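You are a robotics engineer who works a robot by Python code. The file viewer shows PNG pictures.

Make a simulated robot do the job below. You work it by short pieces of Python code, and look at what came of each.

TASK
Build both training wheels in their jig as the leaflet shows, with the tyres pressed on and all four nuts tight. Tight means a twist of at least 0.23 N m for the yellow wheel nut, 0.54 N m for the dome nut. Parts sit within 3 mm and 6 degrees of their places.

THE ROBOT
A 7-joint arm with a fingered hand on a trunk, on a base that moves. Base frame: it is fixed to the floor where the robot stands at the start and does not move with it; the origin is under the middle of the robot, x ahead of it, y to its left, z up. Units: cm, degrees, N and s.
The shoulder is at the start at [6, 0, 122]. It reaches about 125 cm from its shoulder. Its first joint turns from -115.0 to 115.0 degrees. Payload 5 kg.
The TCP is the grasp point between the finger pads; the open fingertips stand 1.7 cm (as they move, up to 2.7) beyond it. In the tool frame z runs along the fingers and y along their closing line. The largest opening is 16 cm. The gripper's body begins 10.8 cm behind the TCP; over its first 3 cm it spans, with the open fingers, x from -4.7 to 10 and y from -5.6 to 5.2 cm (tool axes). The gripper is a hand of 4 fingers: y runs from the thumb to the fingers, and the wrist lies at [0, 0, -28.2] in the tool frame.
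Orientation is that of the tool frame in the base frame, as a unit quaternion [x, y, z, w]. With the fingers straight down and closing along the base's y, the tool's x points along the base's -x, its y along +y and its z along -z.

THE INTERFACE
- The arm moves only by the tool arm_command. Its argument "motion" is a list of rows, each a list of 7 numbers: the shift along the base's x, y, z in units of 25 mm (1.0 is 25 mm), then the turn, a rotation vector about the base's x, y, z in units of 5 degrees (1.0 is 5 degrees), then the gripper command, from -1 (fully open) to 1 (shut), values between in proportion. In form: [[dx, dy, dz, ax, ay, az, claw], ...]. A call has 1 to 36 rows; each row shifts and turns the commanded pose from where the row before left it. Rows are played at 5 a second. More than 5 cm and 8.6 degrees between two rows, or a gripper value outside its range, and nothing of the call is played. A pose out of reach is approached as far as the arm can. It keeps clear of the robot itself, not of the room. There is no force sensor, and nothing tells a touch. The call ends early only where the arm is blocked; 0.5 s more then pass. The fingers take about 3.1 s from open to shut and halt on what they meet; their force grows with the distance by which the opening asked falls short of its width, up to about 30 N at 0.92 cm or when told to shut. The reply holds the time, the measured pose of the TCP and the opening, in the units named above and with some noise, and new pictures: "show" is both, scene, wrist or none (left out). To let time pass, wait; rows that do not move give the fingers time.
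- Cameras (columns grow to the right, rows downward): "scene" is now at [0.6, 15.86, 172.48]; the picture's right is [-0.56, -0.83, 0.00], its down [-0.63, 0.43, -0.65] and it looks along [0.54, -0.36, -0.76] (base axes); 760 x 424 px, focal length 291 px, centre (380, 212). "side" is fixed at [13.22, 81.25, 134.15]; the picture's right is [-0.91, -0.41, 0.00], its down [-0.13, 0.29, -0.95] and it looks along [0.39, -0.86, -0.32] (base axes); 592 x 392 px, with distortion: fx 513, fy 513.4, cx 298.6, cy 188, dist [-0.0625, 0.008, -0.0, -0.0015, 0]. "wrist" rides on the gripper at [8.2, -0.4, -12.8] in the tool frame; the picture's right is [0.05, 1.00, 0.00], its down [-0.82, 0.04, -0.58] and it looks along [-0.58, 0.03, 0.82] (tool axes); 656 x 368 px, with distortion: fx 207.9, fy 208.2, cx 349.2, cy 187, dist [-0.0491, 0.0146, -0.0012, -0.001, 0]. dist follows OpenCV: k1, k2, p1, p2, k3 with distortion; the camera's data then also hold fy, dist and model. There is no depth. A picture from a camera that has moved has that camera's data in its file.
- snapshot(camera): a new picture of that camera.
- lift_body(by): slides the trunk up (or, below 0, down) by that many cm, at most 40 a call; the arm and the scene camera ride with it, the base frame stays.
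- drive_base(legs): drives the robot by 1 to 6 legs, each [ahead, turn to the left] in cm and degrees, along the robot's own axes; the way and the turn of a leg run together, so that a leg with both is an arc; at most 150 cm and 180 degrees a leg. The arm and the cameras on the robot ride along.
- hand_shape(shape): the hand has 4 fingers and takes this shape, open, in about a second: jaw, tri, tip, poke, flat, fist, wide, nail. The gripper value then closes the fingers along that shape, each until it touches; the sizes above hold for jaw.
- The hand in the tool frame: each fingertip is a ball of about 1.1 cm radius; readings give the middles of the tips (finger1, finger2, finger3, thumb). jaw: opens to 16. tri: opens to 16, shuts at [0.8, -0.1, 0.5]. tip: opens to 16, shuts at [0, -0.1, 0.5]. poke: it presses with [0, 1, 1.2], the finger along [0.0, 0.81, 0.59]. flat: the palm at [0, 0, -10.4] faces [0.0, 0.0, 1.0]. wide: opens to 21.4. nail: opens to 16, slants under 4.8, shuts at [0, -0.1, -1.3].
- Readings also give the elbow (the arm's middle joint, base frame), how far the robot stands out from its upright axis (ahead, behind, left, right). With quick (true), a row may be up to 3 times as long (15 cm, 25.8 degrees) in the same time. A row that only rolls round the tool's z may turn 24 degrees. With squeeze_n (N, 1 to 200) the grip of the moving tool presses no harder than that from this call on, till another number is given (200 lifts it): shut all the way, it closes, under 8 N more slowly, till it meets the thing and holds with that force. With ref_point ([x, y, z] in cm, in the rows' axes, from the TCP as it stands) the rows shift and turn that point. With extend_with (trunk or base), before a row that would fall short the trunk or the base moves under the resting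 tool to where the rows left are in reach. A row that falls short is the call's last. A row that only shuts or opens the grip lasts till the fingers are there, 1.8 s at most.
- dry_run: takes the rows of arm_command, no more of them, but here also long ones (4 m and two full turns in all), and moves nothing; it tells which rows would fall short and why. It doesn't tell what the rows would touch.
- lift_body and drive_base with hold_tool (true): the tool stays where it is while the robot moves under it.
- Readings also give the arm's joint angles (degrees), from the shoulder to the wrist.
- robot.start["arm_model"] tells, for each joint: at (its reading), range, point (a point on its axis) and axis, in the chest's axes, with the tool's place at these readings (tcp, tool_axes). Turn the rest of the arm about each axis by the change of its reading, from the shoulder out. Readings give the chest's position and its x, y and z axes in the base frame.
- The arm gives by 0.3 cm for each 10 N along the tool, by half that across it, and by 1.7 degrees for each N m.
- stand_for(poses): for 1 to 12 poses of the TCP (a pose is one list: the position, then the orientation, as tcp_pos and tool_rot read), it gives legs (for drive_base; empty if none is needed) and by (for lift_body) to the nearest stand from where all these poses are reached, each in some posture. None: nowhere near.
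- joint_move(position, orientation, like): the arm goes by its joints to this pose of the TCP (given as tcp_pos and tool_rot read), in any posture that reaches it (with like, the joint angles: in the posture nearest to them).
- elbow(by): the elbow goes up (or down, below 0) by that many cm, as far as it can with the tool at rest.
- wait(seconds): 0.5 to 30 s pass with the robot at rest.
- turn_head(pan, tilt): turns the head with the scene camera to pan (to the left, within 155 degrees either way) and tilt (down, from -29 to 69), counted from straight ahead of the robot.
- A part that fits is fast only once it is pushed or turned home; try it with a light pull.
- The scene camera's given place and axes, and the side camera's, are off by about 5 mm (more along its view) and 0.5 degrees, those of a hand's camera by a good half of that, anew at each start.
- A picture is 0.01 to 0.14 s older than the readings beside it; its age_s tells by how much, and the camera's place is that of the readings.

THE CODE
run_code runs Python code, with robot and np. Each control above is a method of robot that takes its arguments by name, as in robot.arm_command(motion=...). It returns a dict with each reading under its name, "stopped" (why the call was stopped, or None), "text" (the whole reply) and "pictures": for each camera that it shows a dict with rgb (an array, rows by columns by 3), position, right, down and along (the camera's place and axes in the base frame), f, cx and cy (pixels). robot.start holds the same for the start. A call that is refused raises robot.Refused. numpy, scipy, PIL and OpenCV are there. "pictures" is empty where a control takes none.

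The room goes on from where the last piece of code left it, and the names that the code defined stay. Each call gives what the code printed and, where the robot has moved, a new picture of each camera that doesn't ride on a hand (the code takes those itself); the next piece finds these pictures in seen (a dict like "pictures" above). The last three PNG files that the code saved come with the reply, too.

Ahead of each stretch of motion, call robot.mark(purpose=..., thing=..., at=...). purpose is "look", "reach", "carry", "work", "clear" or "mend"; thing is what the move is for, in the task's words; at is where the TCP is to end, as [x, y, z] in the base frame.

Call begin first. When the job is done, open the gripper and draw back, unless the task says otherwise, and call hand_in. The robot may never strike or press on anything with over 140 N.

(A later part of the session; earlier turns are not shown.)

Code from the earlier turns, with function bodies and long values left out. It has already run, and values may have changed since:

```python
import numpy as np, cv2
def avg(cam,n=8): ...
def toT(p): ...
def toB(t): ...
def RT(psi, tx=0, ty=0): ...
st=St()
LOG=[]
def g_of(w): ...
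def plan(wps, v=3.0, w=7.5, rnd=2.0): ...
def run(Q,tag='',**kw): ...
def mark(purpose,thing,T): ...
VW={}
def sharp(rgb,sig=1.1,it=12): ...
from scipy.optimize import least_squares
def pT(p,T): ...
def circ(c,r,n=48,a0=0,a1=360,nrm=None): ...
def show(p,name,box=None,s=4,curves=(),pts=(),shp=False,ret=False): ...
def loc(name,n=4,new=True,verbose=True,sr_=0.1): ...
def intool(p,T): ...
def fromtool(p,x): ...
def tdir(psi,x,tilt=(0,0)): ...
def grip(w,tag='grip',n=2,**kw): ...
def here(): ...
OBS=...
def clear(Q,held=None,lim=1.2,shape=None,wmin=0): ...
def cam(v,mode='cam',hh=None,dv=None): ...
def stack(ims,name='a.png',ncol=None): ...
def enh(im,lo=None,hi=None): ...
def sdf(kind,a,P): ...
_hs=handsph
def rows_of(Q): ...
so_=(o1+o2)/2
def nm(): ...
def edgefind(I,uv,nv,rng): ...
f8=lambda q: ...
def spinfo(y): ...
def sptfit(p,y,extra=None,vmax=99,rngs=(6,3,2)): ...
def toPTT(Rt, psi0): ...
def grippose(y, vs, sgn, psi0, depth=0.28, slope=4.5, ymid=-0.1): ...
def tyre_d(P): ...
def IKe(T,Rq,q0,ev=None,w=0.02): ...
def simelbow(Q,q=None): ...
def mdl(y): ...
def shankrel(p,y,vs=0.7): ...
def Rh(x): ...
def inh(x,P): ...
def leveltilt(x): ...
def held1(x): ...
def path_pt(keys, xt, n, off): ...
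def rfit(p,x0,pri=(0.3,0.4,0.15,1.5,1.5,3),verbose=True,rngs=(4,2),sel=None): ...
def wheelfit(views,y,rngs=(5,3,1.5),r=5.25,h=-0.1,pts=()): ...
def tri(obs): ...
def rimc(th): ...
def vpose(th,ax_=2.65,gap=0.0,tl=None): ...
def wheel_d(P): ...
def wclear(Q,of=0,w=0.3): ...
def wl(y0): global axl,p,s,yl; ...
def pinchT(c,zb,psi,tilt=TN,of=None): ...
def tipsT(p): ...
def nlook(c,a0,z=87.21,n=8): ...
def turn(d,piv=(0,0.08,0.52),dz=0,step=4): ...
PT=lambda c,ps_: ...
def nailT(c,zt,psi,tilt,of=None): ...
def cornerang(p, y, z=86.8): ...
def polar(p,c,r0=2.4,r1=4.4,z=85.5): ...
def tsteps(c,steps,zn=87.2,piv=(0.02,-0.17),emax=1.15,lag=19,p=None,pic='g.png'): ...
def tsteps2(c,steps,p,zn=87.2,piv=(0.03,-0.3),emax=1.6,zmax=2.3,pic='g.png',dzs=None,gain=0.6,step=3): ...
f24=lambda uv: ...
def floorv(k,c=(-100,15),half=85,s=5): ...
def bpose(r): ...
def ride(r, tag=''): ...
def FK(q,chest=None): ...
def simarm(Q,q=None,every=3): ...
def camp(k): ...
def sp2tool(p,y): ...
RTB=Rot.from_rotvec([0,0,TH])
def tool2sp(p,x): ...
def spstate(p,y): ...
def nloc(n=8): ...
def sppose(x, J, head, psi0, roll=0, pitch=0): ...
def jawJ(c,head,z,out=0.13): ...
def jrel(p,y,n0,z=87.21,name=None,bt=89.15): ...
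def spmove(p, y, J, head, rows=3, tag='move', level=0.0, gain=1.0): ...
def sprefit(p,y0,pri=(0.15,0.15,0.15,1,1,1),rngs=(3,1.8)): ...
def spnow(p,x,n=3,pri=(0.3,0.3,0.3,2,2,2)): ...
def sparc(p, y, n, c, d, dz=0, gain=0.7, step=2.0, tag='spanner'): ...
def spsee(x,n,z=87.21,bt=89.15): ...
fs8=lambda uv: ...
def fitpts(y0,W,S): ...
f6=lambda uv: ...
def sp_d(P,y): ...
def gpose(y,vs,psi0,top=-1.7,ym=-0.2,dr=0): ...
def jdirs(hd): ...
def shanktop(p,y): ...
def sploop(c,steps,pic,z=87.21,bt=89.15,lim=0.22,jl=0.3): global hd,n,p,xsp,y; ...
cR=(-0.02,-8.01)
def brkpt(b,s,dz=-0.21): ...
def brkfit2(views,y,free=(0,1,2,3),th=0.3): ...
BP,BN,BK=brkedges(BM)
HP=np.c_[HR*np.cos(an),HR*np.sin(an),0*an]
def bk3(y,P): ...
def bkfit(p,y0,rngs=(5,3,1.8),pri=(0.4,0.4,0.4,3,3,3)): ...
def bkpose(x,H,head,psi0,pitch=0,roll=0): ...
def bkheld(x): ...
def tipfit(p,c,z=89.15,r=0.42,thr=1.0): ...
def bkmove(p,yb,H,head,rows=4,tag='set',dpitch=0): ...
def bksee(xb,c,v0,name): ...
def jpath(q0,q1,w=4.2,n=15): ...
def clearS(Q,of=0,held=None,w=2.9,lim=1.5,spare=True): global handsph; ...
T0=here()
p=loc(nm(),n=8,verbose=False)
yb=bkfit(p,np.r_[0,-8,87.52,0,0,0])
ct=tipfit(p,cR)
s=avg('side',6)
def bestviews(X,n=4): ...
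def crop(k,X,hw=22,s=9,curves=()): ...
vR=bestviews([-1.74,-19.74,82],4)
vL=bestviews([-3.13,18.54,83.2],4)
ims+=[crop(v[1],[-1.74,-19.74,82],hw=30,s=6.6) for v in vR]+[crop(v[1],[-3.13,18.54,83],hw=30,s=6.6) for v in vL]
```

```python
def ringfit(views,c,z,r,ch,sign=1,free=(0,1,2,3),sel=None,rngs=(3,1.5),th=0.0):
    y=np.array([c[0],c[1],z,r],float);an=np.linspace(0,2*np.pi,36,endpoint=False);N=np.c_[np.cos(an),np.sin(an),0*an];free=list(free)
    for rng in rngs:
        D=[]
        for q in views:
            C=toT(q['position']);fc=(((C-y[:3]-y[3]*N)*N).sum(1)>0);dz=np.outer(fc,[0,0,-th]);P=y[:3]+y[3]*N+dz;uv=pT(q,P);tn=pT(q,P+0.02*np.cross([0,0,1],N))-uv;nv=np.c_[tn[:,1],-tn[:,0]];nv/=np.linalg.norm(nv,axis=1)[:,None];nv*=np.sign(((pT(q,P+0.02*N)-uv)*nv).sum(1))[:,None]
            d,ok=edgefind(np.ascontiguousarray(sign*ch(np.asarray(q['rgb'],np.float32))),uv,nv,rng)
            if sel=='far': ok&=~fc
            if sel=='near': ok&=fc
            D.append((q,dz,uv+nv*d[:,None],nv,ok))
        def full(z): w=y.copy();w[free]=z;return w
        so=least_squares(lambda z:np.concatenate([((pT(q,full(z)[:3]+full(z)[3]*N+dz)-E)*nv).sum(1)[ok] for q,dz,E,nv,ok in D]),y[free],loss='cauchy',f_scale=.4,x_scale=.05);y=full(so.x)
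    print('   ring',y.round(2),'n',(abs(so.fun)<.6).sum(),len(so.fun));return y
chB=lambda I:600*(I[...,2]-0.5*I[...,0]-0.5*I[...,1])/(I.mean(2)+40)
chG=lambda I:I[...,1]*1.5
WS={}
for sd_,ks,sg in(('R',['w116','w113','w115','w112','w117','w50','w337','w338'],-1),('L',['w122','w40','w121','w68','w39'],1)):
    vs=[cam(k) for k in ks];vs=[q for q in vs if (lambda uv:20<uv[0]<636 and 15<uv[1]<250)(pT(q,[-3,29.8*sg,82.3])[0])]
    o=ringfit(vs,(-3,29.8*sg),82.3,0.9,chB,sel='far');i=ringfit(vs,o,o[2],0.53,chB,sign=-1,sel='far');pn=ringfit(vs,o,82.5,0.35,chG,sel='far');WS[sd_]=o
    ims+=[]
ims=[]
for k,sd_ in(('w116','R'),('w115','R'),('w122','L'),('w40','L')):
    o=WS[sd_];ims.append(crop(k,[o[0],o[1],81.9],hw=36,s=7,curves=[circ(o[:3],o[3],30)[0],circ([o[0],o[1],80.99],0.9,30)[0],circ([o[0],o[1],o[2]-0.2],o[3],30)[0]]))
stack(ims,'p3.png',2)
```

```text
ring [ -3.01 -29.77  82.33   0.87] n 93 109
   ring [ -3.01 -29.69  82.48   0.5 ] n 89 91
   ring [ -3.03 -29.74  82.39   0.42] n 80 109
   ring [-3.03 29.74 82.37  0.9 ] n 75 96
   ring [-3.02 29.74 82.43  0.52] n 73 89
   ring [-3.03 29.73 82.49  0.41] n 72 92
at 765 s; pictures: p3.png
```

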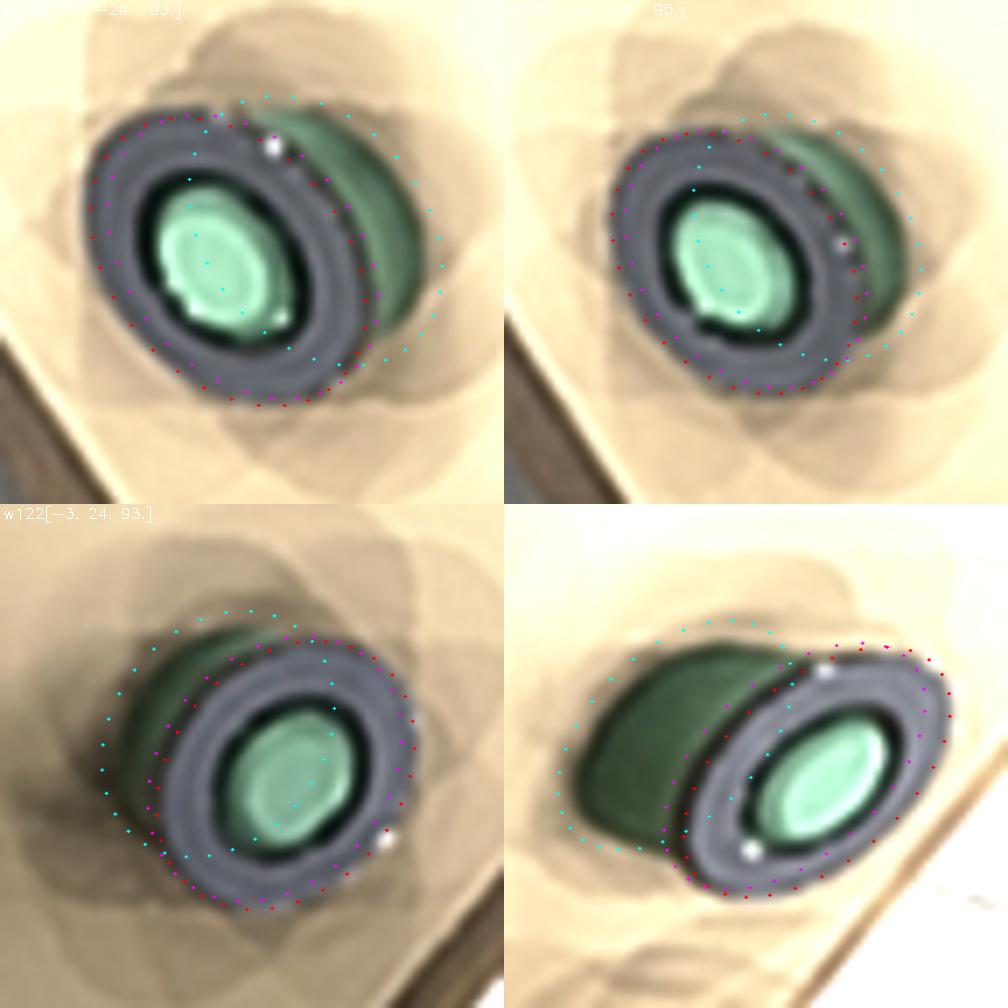

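```python
WS={'R':np.array([-3.01,-29.75,82.39]),'L':np.array([-3.03,29.74,82.39])}
OBS['pegBR']=('cyl',[-3.01,-29.75,0.78,82.2]);OBS['pegBL']=('cyl',[-3.03,29.74,0.78,82.2]);OBS['brkPedR']=('cyl',[9.72,-29,0.9,87.0]);OBS['brkPedL']=('cyl',[9.75,29,0.9,87.0])
def posecl(T,psi,tilt,w,spare=True,skip=(),n=4):
    S=_hs(w,st.shape,spare);P=toT(toB(T)+RT(psi,*tilt).apply(S[:,:3]));d={k:round(float((sdf(kd,a,P)-S[:,3]).min()),2) for k,(kd,a) in OBS.items() if k not in skip}
    return sorted(d.items(),key=lambda a:a[1])[:n]
def wpose(c,psi,tilt,zn=82.1): return np.array([c[0],c[1],zn])-tdir(psi,(0,-0.2,-0.25),tilt)
print(tdir(-60,(0,0,1),(0,-15)))
for ps in(-75,-65,-55,-45):
    for ty in(-12,-18,-24): print(ps,ty,posecl(wpose(WS['R'],ps,(0,ty)),ps,(0,ty),2.6,False,('pegBR',)),posecl(wpose(WS['R'],ps,(0,ty)),ps,(0,ty),1.5,True,('pegBR',),1))
for ps in(20,30,45,60): print(ps,posecl(wpose(WS['L'],ps,(0,0)),ps,(0,0),2.6,True,('pegBL',)))
```

```text
[ 0.13 -0.22 -0.97]
-75 -12 [('brkPedR', -1.75), ('pegORp', 0.1), ('pegOR', 0.17), ('boardR', 0.5)] [('brkPedR', -1.75)]
-75 -18 [('brkPedR', -1.84), ('pegORp', -0.03), ('pegOR', 0.09), ('boardR', 0.17)] [('brkPedR', -1.84)]
-75 -24 [('brkPedR', -1.64), ('boardR', -0.16), ('pegORp', -0.16), ('pegOR', 0.01)] [('boardR', -1.81)]
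-65 -12 [('brkPedR', 0.17), ('boardR', 0.5), ('pegOR', 0.52), ('pegORp', 0.74)] [('boardR', -1.26)]
-65 -18 [('boardR', 0.17), ('brkPedR', 0.35), ('pegOR', 0.39), ('pegORp', 0.57)] [('boardR', -1.54)]
-65 -24 [('boardR', -0.16), ('pegOR', 0.25), ('pegORp', 0.4), ('brkPedR', 0.56)] [('boardR', -1.81)]
-55 -12 [('wall', 0.48), ('boardR', 0.5), ('pegOR', 1.14), ('table', 1.35)] [('boardR', -1.26)]
-55 -18 [('boardR', 0.17), ('wall', 0.97), ('pegOR', 0.98), ('table', 1.02)] [('boardR', -1.54)]
-55 -24 [('boardR', -0.16), ('table', 0.69), ('pegOR', 0.81), ('wall', 1.16)] [('boardR', -1.81)]
-45 -12 [('wall', -0.54), ('boardR', 0.5), ('table', 1.35), ('pegOR', 1.87)] [('boardR', -1.26)]
-45 -18 [('wall', -0.12), ('boardR', 0.17), ('table', 1.02), ('domeR', 1.57)] [('boardR', -1.54)]
-45 -24 [('boardR', -0.16), ('wall', 0.28), ('table', 0.69), ('domeR', 1.13)] [('boardR', -1.81)]
20 [('slvL', 0.3), ('boardL', 1.02), ('table', 1.87), ('holdL', 2.29)]
30 [('boardL', 1.02), ('slvL', 1.06), ('holdL', 1.8), ('table', 1.87)]
45 [('table', 0.29), ('boardL', 0.91), ('holdL', 1.45), ('slvL', 2.28)]
60 [('boardL', -0.01), ('table', 0.2), ('pegOL', 1.6), ('holdL', 1.63)]
at 765 s; pictures: none, as the robot has not moved
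```

```python
of=np.array([0.08,-0.1,0.0]);PW,TW=-57.,(-1.5,-14);Tw=wpose(WS['R'],PW,TW)
Q=plan([(here()+[-0.8,0,5.5],None,None,None),(Tw-of+[1,8,10],PW,2.8,TW),(Tw-of+[0,0.6,2.2],None,2.7,None)],v=3,w=7.5,rnd=3)
Qc=Q.copy();Qc[:,:3]+=of;clear(Qc,lim=1.5);print(simelbow(Q))
d=robot.dry_run(motion=rows_of(Q))['text'];print(d)
```

```text
clear: {'brkLj': (1.16, '6%', [-3.0, 12.0, -1.0]), 'brkRj': (0.61, '0%', [0.0, -3.0, -1.0]), 'wall': (1.34, '97%', [0.0, -7.0, -6.0])}
(array([ -7.1,  -6.9,  -6.8,  -6.8,  -6.7,  -6.4,  -5.8,  -5.1,  -4.1,  -3.2,  -3.7,  -5.7,  -7.9,  -9.4, -10.1]), array([ 28.,  47.,  -8., 113.,   5.,   8., -66.]))
every row is in reach
fingertips at the last pose, as now bent (base frame): [[58.0, -42.6, 84.4], [50.6, -47.5, 85.4], [59.6, -48.2, 86.0], [44.0, -49.1, 85.4]]
at 765 s; pictures: scene, side
```

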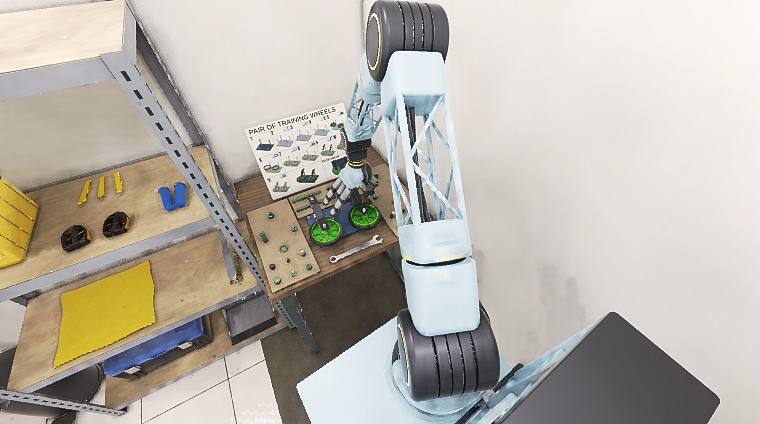

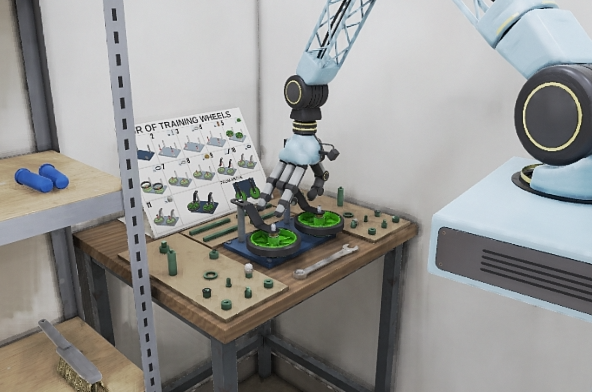

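```python
mark('reach','right spring washer',Tw);run(Q,'to washer')
p=loc(nm(),n=8);print(st.last['joint angles'],toT(np.array(st.last['elbow'])),st.last['fingertips'])
o=ringfit([p],WS['R'],82.39,0.89,chB,sel='far',free=(0,1));print(intool(p,o[:3]));show(p,'p4.png',(240,60,460,280),s=4,shp=True,curves=[circ(o[:3],o[3],30)[0]])
```

```text
to washer t 768.8 T [ -2.81 -28.81  83.92] err [ 0.08  0.18 -0.14] rot [ 0.06  0.01 -0.16] w 2.78 j7 -63.0 
 loc w344 n 87 med 0.13 dv [ 0.05  0.03 -0.02  0.01  0.01 -0.04] sd [0.02 0.03 0.02] tool [ -2.79 -29.01  83.94] off [ 0.1  -0.02 -0.13] roff [ 0.11  0.09 -0.08]
[28.3, 46.9, -7.9, 113.0, 2.3, 7.5, -63.0] [-22.98 -10.27 152.92] [[3.05, 12.39, -1.55], [-0.01, 2.43, -1.25], [-3.09, 12.5, -1.62], [-0.01, -2.73, -1.34]]
   ring [ -3.07 -29.68  82.39   0.89] n 15 19
[-0.03 -0.64  1.58]
at 769 s; pictures: scene, side, p4.png
```

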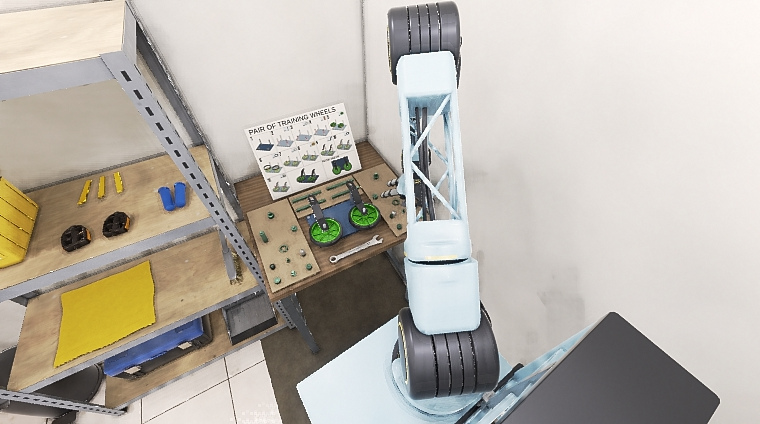

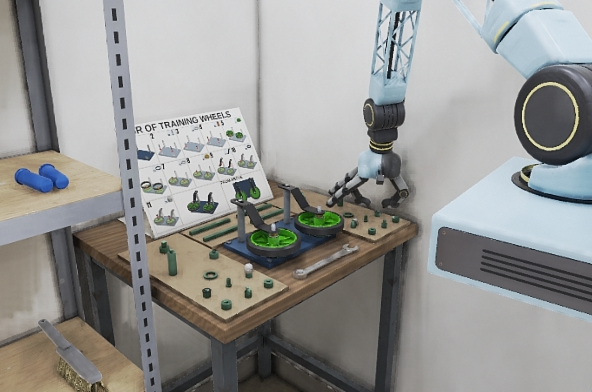

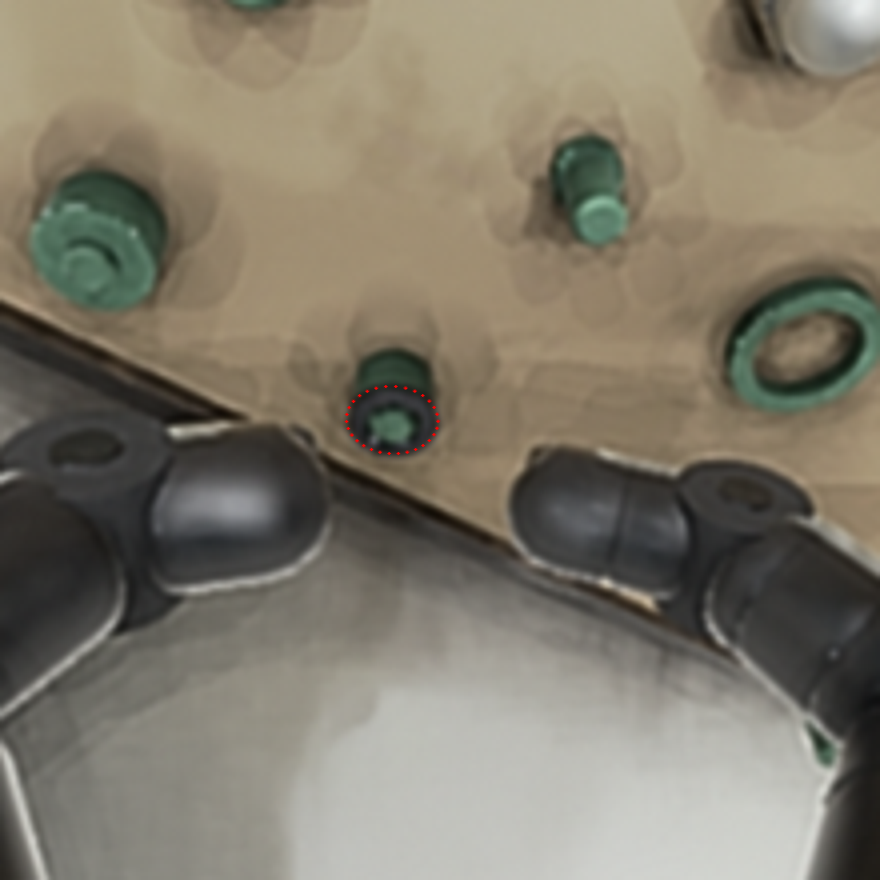

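```python
cw=np.array([-3.03,-29.73,82.39]);T=wpose(cw,PW,TW,82.12)-st.off;T0=here()
run(np.array([np.r_[T0+(T-T0)*[min(1,2*a),min(1,2*a),a],PW,TW,g_of(2.7-0.2*a)] for a in(0.2,0.55,0.85,1)]),'down')
p=loc(nm(),n=8);t=tipsT(p);print(t,intool(p,cw),'nails z',fromtool(p,[0,1.3,-0.25])[2],fromtool(p,[0,-1.5,-0.22])[2]);show(p,'p5.png',(270,110,430,260),s=5,shp=True,curves=[circ(cw,0.89,30)[0]])
```

```text
down t 769.9 T [ -2.82 -29.65  81.86] err [ 0.1  -0.01 -0.15] rot [ 0.06  0.01 -0.16] w 2.69 j7 -63.1 
 loc w345 n 78 med 0.12 dv [-0.02 -0.1  -0.01  0.02 -0.05 -0.  ] sd [0.01 0.03 0.02] tool [ -2.71 -29.79  82.02] off [ 0.21 -0.15  0.01] roff [-0.01  0.02 -0.1 ]
[[  5.84 -20.25  83.1 ]
 [ -0.86 -28.24  83.29]
 [  9.14 -25.19  84.65]
 [ -5.02 -30.94  83.27]] [ 0.13 -0.23 -0.42] nails z 82.29308511331962 82.19266896498249
at 770 s; pictures: scene, side, p5.png
```

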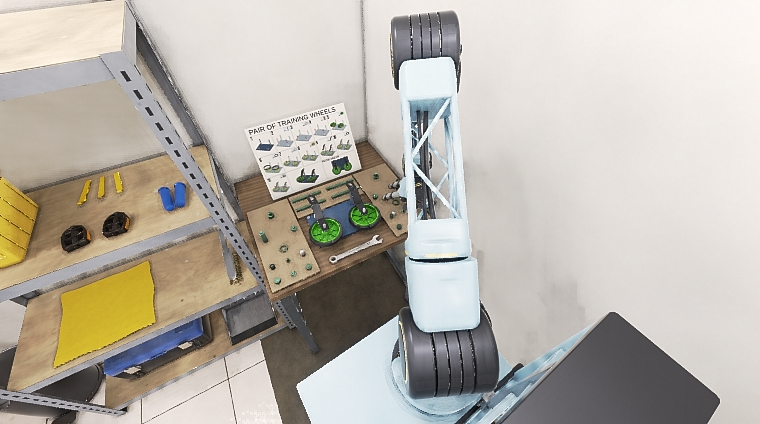

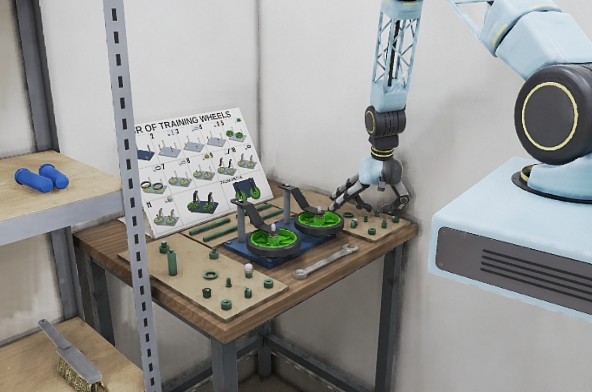

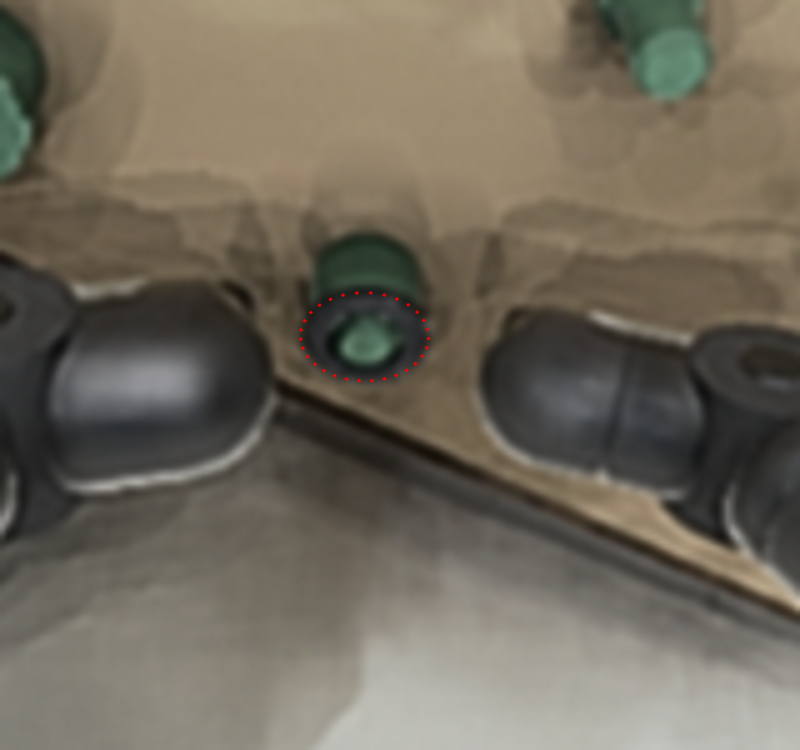

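```python
dx=tdir(PW,(0.15,0,0));T0=here()+dx+[0,0,-0.17]
run(np.array([np.r_[T0,PW,TW,st.g]]),'seat')
grip(0,n=4,squeeze_n=5)
run(np.array([np.r_[T0+[0,0.15*max(0,dz-0.8),dz],PW,TW,1.0] for dz in(0.5,1.2,2.0,2.8,3.6,4.2)]),'lift')
p=loc(nm(),n=8);print(st.last['fingertips']);show(p,'p6.png',(270,80,430,230),s=6,shp=True,curves=[circ(cw,0.89,30)[0]])
```

```text
seat t 770.5 T [ -3.   -29.5   81.85] err [0.   0.02 0.01] rot [ 0.06  0.01 -0.16] w 2.69 j7 -63.1 
grip t 772.6 T [ -2.86 -29.45  81.97] err [0.14 0.07 0.13] rot [ 0.24 -0.17 -0.13] w 0.78 j7 -63.2 
  tips [0.05, 1.23, -1.15] [0.08, -1.9, -1.43]
lift t 774.2 T [ -3.   -29.16  86.05] err [ 0.   -0.15  0.01] rot [ 0.05  0.02 -0.07] w 0.75 j7 -62.6 
 loc w346 n 94 med 0.16 dv [ 0.05  0.02  0.06  0.02  0.01 -0.09] sd [0.02 0.03 0.02] tool [ -2.87 -29.24  86.07] off [ 0.13 -0.23  0.03] roff [-0.01  0.02 -0.09]
[[2.99, 10.12, 0.21], [0.05, 1.23, -1.15], [-3.05, 10.06, 0.23], [0.08, -1.9, -1.43]]
at 774 s; pictures: scene, side, p6.png
```

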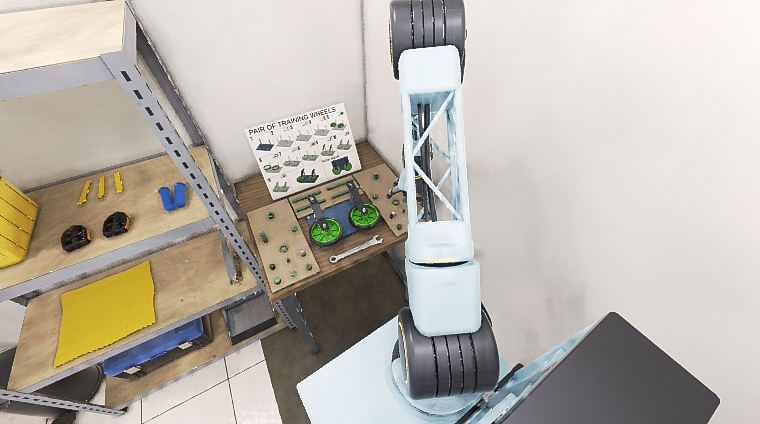

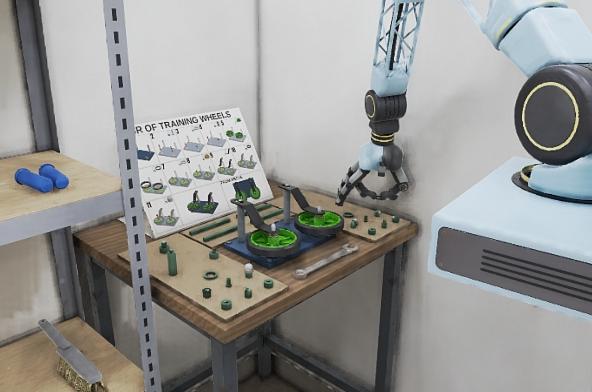

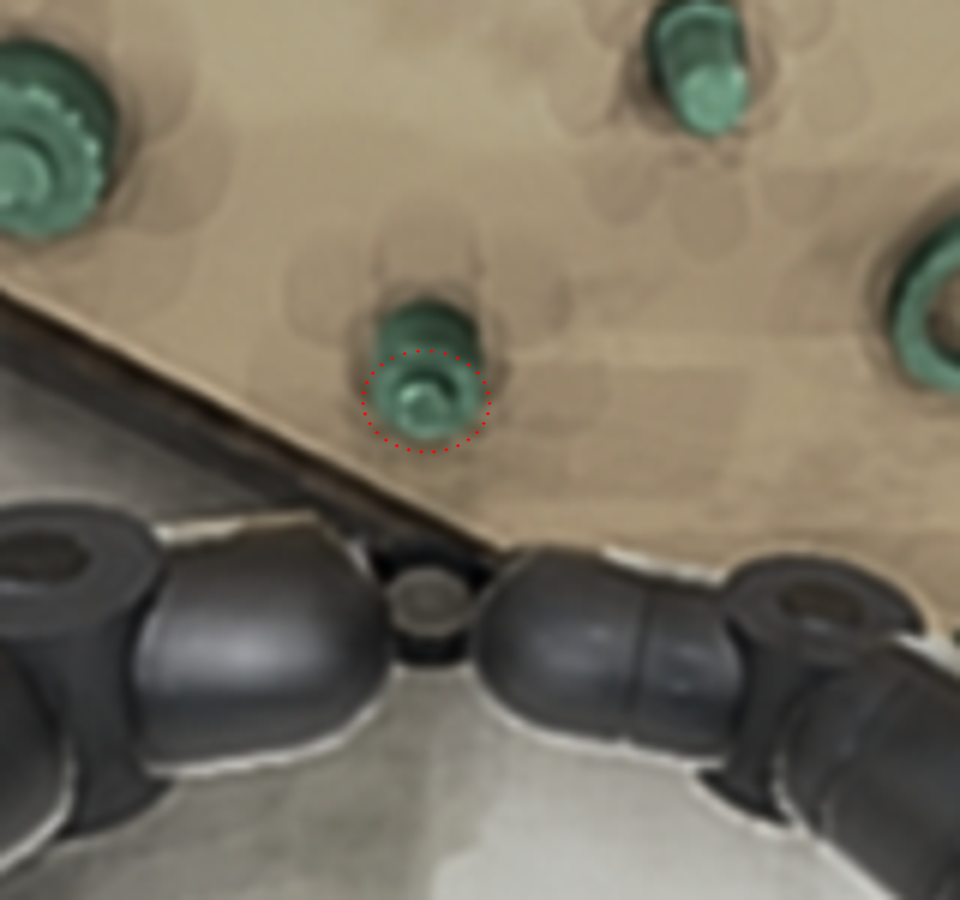

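```python
import inspect
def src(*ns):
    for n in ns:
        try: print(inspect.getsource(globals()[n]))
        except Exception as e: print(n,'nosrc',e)
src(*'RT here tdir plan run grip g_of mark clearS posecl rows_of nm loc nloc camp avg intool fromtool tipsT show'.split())
```

```text
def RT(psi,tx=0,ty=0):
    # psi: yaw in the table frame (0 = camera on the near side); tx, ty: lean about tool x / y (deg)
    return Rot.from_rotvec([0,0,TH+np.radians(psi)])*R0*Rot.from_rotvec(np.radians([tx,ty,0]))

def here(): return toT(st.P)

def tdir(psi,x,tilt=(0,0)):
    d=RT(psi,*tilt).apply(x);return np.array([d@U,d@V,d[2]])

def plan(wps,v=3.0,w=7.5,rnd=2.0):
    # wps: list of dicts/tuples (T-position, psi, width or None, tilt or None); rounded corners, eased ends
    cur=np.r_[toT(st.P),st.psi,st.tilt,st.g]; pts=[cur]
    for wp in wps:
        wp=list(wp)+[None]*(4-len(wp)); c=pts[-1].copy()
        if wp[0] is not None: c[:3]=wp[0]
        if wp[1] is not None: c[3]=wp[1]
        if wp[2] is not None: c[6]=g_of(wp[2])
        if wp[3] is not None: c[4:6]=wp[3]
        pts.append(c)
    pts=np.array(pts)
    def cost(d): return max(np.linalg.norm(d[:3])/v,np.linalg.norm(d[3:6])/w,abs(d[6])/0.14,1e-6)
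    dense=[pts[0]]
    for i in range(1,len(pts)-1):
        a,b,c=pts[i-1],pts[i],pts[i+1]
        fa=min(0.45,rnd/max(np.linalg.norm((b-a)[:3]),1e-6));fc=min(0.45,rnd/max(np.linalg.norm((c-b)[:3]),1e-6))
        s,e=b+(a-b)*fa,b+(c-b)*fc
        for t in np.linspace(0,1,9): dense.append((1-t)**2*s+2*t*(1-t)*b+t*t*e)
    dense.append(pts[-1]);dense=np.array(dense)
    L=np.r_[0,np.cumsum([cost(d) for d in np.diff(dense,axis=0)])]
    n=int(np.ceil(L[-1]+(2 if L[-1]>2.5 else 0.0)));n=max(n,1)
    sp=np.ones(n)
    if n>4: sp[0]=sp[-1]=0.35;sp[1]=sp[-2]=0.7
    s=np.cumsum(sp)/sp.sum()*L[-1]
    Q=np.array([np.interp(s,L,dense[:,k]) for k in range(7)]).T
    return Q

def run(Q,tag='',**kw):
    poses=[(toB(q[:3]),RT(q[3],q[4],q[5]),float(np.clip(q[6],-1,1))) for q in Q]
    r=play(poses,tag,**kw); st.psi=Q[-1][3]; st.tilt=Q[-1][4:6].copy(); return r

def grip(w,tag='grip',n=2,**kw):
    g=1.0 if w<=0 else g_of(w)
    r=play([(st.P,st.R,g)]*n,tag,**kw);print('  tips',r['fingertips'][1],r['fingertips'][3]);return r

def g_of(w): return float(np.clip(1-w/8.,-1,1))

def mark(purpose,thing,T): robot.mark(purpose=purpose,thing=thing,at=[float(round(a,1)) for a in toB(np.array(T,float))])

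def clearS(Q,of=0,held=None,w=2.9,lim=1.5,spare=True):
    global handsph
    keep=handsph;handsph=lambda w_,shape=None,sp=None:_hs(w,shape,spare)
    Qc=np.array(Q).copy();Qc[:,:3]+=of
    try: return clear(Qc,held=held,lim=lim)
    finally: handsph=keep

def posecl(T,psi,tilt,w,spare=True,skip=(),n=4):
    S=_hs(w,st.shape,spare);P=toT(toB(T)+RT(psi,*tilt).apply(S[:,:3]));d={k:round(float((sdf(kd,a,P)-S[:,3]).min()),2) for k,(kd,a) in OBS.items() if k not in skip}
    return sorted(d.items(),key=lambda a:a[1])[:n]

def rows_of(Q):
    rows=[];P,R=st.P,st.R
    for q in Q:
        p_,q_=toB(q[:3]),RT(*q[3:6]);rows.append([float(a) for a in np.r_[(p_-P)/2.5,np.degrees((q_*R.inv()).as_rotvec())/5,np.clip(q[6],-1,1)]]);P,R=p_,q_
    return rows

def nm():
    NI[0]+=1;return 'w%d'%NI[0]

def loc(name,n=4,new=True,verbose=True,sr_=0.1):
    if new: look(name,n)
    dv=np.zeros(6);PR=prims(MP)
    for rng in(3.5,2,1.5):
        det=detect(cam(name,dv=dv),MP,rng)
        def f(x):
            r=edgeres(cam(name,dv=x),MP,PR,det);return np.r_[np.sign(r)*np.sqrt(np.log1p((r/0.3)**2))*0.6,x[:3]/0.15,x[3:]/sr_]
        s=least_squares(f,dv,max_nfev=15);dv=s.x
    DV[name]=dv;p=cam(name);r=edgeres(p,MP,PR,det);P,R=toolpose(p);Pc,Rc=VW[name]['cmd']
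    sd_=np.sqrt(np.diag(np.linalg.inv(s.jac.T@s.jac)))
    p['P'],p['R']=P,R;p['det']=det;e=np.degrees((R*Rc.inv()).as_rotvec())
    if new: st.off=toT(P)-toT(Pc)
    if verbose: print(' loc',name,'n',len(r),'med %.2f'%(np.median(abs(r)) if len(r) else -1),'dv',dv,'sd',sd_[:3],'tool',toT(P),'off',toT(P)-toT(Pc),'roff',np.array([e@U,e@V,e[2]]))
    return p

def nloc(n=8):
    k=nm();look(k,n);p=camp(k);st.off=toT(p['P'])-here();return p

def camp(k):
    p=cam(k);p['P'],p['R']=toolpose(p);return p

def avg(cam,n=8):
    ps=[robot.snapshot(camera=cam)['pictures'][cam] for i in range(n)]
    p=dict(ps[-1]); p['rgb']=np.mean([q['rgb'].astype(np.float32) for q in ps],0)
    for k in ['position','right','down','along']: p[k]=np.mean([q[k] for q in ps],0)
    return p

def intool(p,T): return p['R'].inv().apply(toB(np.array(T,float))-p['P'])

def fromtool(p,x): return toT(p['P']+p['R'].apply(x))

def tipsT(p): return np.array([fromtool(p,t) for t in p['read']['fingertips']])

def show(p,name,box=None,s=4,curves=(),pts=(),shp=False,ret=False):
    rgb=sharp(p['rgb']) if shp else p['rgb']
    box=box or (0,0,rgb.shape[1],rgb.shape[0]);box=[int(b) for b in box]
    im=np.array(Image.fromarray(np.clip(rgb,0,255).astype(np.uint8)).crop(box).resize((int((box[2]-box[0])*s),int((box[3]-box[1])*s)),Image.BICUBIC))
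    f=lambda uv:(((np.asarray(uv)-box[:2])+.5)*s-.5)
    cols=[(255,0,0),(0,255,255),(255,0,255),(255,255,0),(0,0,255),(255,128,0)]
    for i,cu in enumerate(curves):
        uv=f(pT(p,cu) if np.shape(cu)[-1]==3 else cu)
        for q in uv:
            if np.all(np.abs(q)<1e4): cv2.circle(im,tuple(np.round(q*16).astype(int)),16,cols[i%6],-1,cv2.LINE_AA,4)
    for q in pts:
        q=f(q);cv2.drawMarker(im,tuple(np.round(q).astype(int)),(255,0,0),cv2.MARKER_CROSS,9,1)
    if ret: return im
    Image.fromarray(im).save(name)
at 774 s; pictures: none, as the robot has not moved
```

```python
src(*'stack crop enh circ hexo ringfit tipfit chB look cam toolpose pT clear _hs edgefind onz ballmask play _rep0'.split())
import os
print([f for f in sorted(os.listdir('/workdir/runs/start0/')) if 'leaf' in f.lower() or f.lower().startswith('lf')])
p=nloc(10);print(st.off,here(),st.psi,st.tilt)
show(p,'c1.png',(291,130,391,230),s=8,shp=True)
show(p,'c2.png',None,s=2)
```

```text
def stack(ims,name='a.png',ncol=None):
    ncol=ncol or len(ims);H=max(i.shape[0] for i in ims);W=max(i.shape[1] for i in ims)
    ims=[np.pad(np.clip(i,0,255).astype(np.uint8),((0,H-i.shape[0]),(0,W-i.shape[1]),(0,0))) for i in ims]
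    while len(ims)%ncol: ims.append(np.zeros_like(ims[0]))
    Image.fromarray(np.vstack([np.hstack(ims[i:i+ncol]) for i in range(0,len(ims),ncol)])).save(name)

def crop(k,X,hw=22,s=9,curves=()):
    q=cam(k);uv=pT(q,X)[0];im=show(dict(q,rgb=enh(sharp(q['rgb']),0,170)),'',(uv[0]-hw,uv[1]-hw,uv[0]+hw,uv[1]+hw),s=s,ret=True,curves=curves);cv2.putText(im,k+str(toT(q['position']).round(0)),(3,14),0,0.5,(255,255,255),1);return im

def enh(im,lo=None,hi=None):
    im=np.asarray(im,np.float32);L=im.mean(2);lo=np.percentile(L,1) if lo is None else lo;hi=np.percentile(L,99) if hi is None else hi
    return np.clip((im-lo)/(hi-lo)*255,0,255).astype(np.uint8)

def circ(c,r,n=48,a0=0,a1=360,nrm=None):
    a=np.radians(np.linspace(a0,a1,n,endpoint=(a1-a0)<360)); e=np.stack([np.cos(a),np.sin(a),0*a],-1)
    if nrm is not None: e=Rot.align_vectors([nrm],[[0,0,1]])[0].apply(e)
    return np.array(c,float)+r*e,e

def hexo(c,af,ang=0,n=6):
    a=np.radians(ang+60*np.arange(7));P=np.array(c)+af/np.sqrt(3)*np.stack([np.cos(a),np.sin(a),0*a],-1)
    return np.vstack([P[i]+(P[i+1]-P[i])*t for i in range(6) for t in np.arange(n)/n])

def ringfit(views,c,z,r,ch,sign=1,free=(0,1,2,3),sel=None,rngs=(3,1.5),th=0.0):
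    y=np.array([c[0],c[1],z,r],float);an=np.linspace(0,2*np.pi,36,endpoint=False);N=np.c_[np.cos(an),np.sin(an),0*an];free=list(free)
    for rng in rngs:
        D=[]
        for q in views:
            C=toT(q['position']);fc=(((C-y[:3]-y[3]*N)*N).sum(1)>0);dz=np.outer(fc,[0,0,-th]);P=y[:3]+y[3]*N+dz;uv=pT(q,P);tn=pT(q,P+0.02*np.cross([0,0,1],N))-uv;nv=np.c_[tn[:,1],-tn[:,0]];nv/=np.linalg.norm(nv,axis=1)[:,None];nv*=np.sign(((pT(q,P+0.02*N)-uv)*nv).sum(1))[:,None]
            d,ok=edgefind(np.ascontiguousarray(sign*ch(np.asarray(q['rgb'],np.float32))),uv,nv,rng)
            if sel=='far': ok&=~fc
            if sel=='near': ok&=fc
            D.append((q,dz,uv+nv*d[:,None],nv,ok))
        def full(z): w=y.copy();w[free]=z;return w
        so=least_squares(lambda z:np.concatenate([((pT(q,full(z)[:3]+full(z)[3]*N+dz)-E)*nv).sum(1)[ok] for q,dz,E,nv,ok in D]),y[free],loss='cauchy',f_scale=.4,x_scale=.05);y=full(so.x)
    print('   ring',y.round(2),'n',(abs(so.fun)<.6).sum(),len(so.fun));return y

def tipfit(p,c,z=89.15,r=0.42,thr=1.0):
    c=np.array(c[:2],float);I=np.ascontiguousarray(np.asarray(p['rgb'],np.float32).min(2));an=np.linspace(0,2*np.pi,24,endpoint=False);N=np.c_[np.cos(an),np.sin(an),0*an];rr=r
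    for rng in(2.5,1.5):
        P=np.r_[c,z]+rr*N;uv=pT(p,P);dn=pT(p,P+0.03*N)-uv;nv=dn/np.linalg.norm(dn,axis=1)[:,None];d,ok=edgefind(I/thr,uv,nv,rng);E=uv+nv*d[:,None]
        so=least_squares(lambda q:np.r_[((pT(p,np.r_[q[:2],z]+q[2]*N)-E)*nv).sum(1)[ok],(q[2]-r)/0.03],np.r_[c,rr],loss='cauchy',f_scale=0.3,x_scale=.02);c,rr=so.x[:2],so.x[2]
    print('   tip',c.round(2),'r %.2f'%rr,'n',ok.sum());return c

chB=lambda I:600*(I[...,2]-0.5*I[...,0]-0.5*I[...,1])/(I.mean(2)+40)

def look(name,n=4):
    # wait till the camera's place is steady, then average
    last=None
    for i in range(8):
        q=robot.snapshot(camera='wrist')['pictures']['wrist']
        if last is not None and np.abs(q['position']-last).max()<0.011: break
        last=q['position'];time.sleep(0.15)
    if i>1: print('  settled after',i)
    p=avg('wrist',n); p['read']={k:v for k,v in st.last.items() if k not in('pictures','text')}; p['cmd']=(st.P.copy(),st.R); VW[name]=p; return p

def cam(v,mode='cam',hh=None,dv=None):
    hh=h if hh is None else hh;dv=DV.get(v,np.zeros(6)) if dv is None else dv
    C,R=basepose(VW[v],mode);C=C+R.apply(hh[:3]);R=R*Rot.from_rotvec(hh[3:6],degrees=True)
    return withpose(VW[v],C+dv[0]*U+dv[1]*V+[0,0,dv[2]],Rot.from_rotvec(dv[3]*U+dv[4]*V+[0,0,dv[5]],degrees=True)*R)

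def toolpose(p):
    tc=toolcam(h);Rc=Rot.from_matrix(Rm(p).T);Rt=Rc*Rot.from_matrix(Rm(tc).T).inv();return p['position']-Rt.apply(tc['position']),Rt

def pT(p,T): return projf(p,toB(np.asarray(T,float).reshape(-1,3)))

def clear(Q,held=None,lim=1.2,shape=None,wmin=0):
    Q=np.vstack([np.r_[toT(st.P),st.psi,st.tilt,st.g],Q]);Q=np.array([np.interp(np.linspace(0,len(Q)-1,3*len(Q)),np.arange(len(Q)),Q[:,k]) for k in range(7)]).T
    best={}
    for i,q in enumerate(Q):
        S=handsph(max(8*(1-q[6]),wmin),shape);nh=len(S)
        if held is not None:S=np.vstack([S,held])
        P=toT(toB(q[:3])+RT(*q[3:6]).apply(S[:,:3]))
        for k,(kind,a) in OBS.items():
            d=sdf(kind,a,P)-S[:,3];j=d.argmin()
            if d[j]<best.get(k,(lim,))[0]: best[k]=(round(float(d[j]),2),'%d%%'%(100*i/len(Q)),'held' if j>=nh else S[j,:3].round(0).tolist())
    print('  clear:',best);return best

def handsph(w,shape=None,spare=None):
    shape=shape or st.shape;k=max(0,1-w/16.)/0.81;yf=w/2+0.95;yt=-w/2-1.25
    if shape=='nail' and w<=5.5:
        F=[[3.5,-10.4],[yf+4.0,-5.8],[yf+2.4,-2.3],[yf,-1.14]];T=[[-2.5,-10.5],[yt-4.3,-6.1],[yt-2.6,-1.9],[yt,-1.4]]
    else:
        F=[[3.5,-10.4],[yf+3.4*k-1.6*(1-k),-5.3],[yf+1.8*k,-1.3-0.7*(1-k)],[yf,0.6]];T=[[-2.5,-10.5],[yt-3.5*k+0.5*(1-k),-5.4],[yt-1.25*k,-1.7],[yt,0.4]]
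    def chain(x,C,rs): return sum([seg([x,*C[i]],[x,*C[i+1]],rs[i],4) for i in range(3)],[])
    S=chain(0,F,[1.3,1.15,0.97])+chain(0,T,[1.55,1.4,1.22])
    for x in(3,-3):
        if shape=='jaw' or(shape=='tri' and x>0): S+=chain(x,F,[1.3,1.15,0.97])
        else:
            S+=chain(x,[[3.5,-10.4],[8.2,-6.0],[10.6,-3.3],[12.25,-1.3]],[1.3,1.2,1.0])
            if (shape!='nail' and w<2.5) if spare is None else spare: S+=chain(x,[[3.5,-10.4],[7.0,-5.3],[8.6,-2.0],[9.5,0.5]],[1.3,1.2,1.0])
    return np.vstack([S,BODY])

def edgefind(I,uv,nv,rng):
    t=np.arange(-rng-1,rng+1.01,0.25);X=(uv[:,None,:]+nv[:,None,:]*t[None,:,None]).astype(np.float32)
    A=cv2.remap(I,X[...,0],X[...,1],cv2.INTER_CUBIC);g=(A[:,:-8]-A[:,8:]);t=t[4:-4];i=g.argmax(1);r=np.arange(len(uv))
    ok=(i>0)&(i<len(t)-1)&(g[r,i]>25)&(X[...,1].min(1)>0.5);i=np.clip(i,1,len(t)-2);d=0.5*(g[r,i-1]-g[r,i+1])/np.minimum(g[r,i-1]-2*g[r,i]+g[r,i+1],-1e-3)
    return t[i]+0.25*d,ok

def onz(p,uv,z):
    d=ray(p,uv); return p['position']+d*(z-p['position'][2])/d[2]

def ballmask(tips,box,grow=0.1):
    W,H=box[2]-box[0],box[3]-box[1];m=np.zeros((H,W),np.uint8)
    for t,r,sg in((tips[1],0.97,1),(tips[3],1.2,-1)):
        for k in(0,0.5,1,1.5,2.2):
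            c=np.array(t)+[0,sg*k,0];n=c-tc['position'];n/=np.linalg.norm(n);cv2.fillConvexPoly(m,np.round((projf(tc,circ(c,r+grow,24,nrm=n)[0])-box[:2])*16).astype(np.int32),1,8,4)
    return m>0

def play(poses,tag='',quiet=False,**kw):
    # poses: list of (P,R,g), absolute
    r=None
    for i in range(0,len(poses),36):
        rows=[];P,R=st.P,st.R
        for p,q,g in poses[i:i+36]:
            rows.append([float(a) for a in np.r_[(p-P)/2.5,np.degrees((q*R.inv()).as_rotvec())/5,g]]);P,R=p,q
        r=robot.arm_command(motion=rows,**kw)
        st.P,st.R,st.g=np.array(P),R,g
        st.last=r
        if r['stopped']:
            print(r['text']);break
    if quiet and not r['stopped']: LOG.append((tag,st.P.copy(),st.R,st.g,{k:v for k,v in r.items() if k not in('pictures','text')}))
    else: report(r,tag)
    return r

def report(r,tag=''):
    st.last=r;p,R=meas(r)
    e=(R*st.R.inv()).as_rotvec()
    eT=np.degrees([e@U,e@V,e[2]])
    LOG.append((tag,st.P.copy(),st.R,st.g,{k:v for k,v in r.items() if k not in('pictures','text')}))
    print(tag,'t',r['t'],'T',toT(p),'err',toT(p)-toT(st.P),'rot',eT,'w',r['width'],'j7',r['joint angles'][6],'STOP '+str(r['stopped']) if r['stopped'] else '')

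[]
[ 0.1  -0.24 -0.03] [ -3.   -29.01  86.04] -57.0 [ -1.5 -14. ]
at 774 s; pictures: c1.png, c2.png
```

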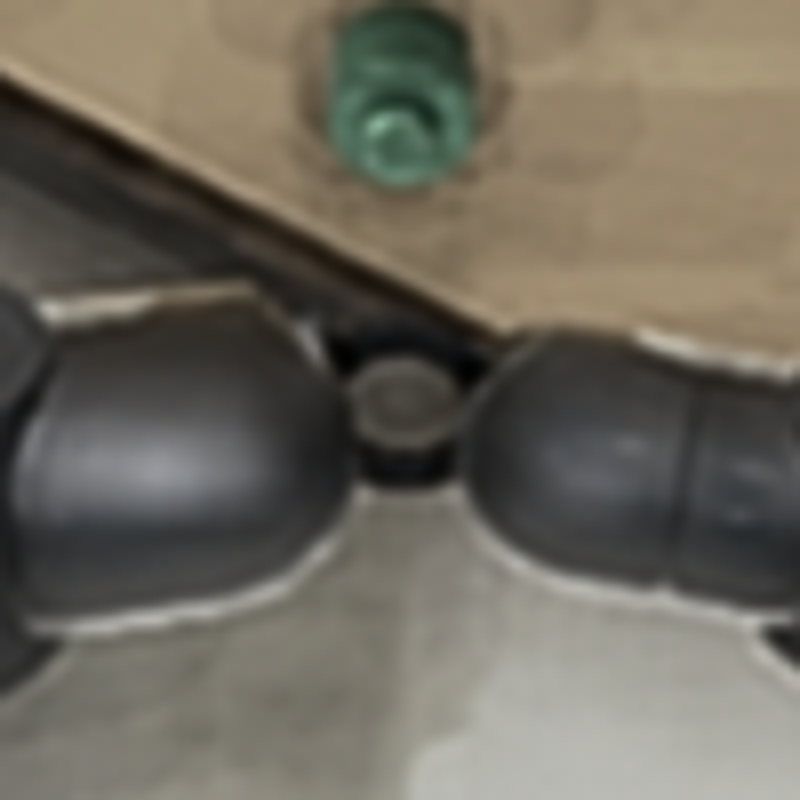

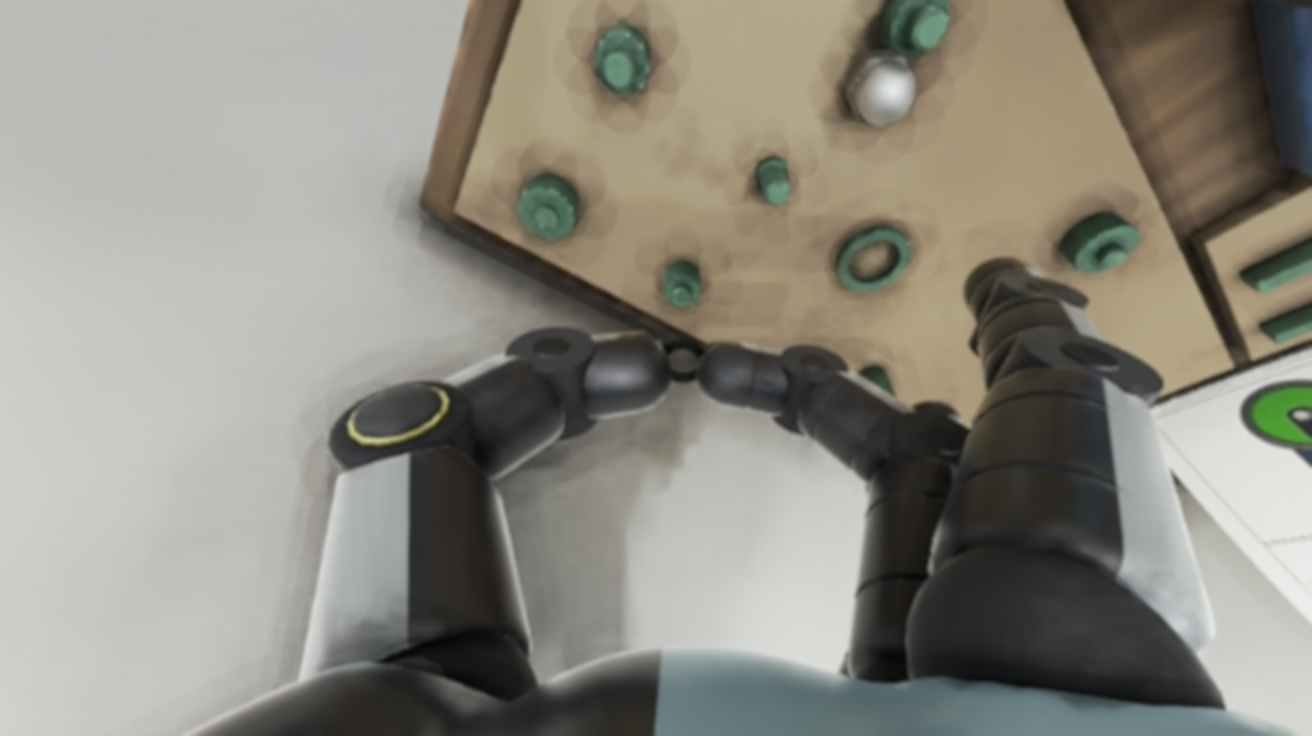

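```python
cR=np.array([-0.02,-7.97]);wh=np.array([0,-0.3,-0.45])
ps,tl=-25,(-1.5,-3)
Th=np.r_[cR,90.6]-tdir(ps,wh,tl)
Q=plan([(here()+[0.3,2.5,5.0],-50,None,(-1.5,-11)),(Th+[-0.5,-4,1.8],ps,None,tl),(Th,ps,None,tl)],v=2.6,w=6,rnd=3)
print(len(Q));clearS(Q,held=np.array([[0,-0.3,-0.45,0.9]]),w=1.0,lim=2.0)
print(posecl(Th-[0,0,2.0],ps,tl,1.0))
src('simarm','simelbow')
print(simarm(Q))
print(robot.dry_run(motion=rows_of(Q))['text'][:300])
```

```text
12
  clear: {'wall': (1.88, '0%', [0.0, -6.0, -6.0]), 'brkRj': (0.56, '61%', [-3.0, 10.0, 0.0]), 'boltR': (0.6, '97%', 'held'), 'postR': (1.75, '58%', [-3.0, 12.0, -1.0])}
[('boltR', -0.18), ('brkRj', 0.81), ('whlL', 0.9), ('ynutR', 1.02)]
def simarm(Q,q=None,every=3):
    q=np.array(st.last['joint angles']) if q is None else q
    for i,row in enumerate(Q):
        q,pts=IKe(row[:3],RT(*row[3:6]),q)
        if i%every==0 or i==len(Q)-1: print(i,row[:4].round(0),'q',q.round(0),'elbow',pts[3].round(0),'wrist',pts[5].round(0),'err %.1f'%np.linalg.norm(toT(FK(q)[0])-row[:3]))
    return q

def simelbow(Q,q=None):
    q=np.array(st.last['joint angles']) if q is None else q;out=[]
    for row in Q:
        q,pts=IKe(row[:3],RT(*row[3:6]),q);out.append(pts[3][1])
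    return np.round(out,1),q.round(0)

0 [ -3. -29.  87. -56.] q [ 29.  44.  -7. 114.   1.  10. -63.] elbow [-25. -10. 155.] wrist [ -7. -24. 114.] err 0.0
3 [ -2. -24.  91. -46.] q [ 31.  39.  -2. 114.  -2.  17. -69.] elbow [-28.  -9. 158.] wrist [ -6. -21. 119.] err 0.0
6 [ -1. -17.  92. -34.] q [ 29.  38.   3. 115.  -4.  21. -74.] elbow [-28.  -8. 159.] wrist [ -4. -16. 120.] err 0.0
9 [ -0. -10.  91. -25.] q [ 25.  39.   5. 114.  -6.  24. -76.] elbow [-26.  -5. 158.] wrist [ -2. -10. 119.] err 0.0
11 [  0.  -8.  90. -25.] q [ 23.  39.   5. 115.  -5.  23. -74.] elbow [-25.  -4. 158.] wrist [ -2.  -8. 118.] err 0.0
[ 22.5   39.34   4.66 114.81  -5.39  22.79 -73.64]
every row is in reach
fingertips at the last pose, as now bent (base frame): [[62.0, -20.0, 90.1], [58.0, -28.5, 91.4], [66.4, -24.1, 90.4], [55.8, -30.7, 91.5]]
at 774 s; pictures: scene, side
```

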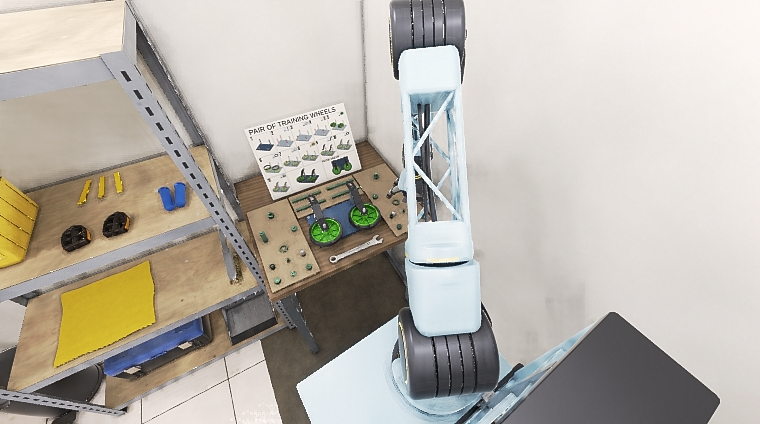

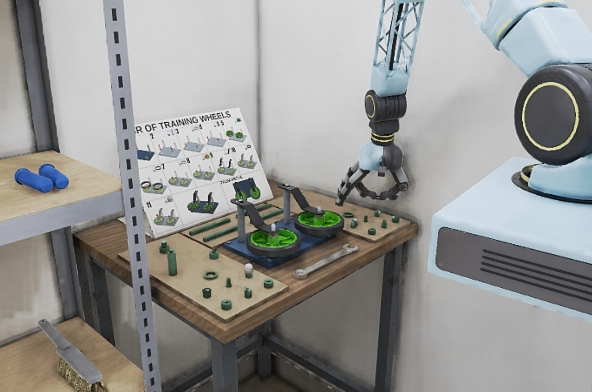

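```python
ps,tl=-15,(-1.5,-3)
Th=np.r_[cR,90.6]-tdir(ps,wh,tl)
Q=plan([(here()+[0.0,2.5,5.0],-46,None,(-1.5,-11)),(Th+[-1.5,-8,2.2],-20,None,(-1.5,-5)),(Th+[0,-1.5,0.8],ps,None,tl),(Th,ps,None,tl)],v=2.6,w=6,rnd=3)
print(len(Q));b=clearS(Q,held=np.array([[0,-0.3,-0.45,0.9]]),w=1.0,lim=2.0)
print(posecl(Th-[0,0,2.0],ps,tl,1.0))
if min(v[0] for k,v in b.items() if k!='boltR')>1.0:
    mark('carry','black spring washer (right wheel)',Th-[0,0,1.9]);run(Q,'carry')
    p=loc(nm(),n=10);print(st.last['fingertips'])
    show(p,'c3.png',(301,135,381,215),s=10,shp=True)
    show(p,'c4.png',None,s=2)
```

```text
12
  clear: {'wall': (1.88, '0%', [0.0, -6.0, -6.0]), 'boltR': (0.6, '97%', 'held'), 'brkRj': (1.88, '66%', [-3.0, 10.0, 0.0])}
[('boltR', -0.18), ('brkRj', 0.81), ('whlL', 0.9), ('ynutR', 1.02)]
carry t 776.9 T [ 0.01 -7.56 90.06] err [-0.08  0.12 -0.1 ] rot [-0.11  0.09 -0.34] w 0.75 j7 -81.6 
 loc w348 n 163 med 0.12 dv [-0.1   0.13 -0.05 -0.08  0.    0.06] sd [0.03 0.02 0.02] tool [ 0.11 -7.59 90.12] off [ 0.03  0.08 -0.04] roff [-0.07  0.11 -0.21]
[[2.99, 10.12, 0.21], [0.05, 1.23, -1.15], [-3.05, 10.06, 0.23], [0.08, -1.9, -1.43]]
at 777 s; pictures: scene, side, c3.png, c4.png
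```

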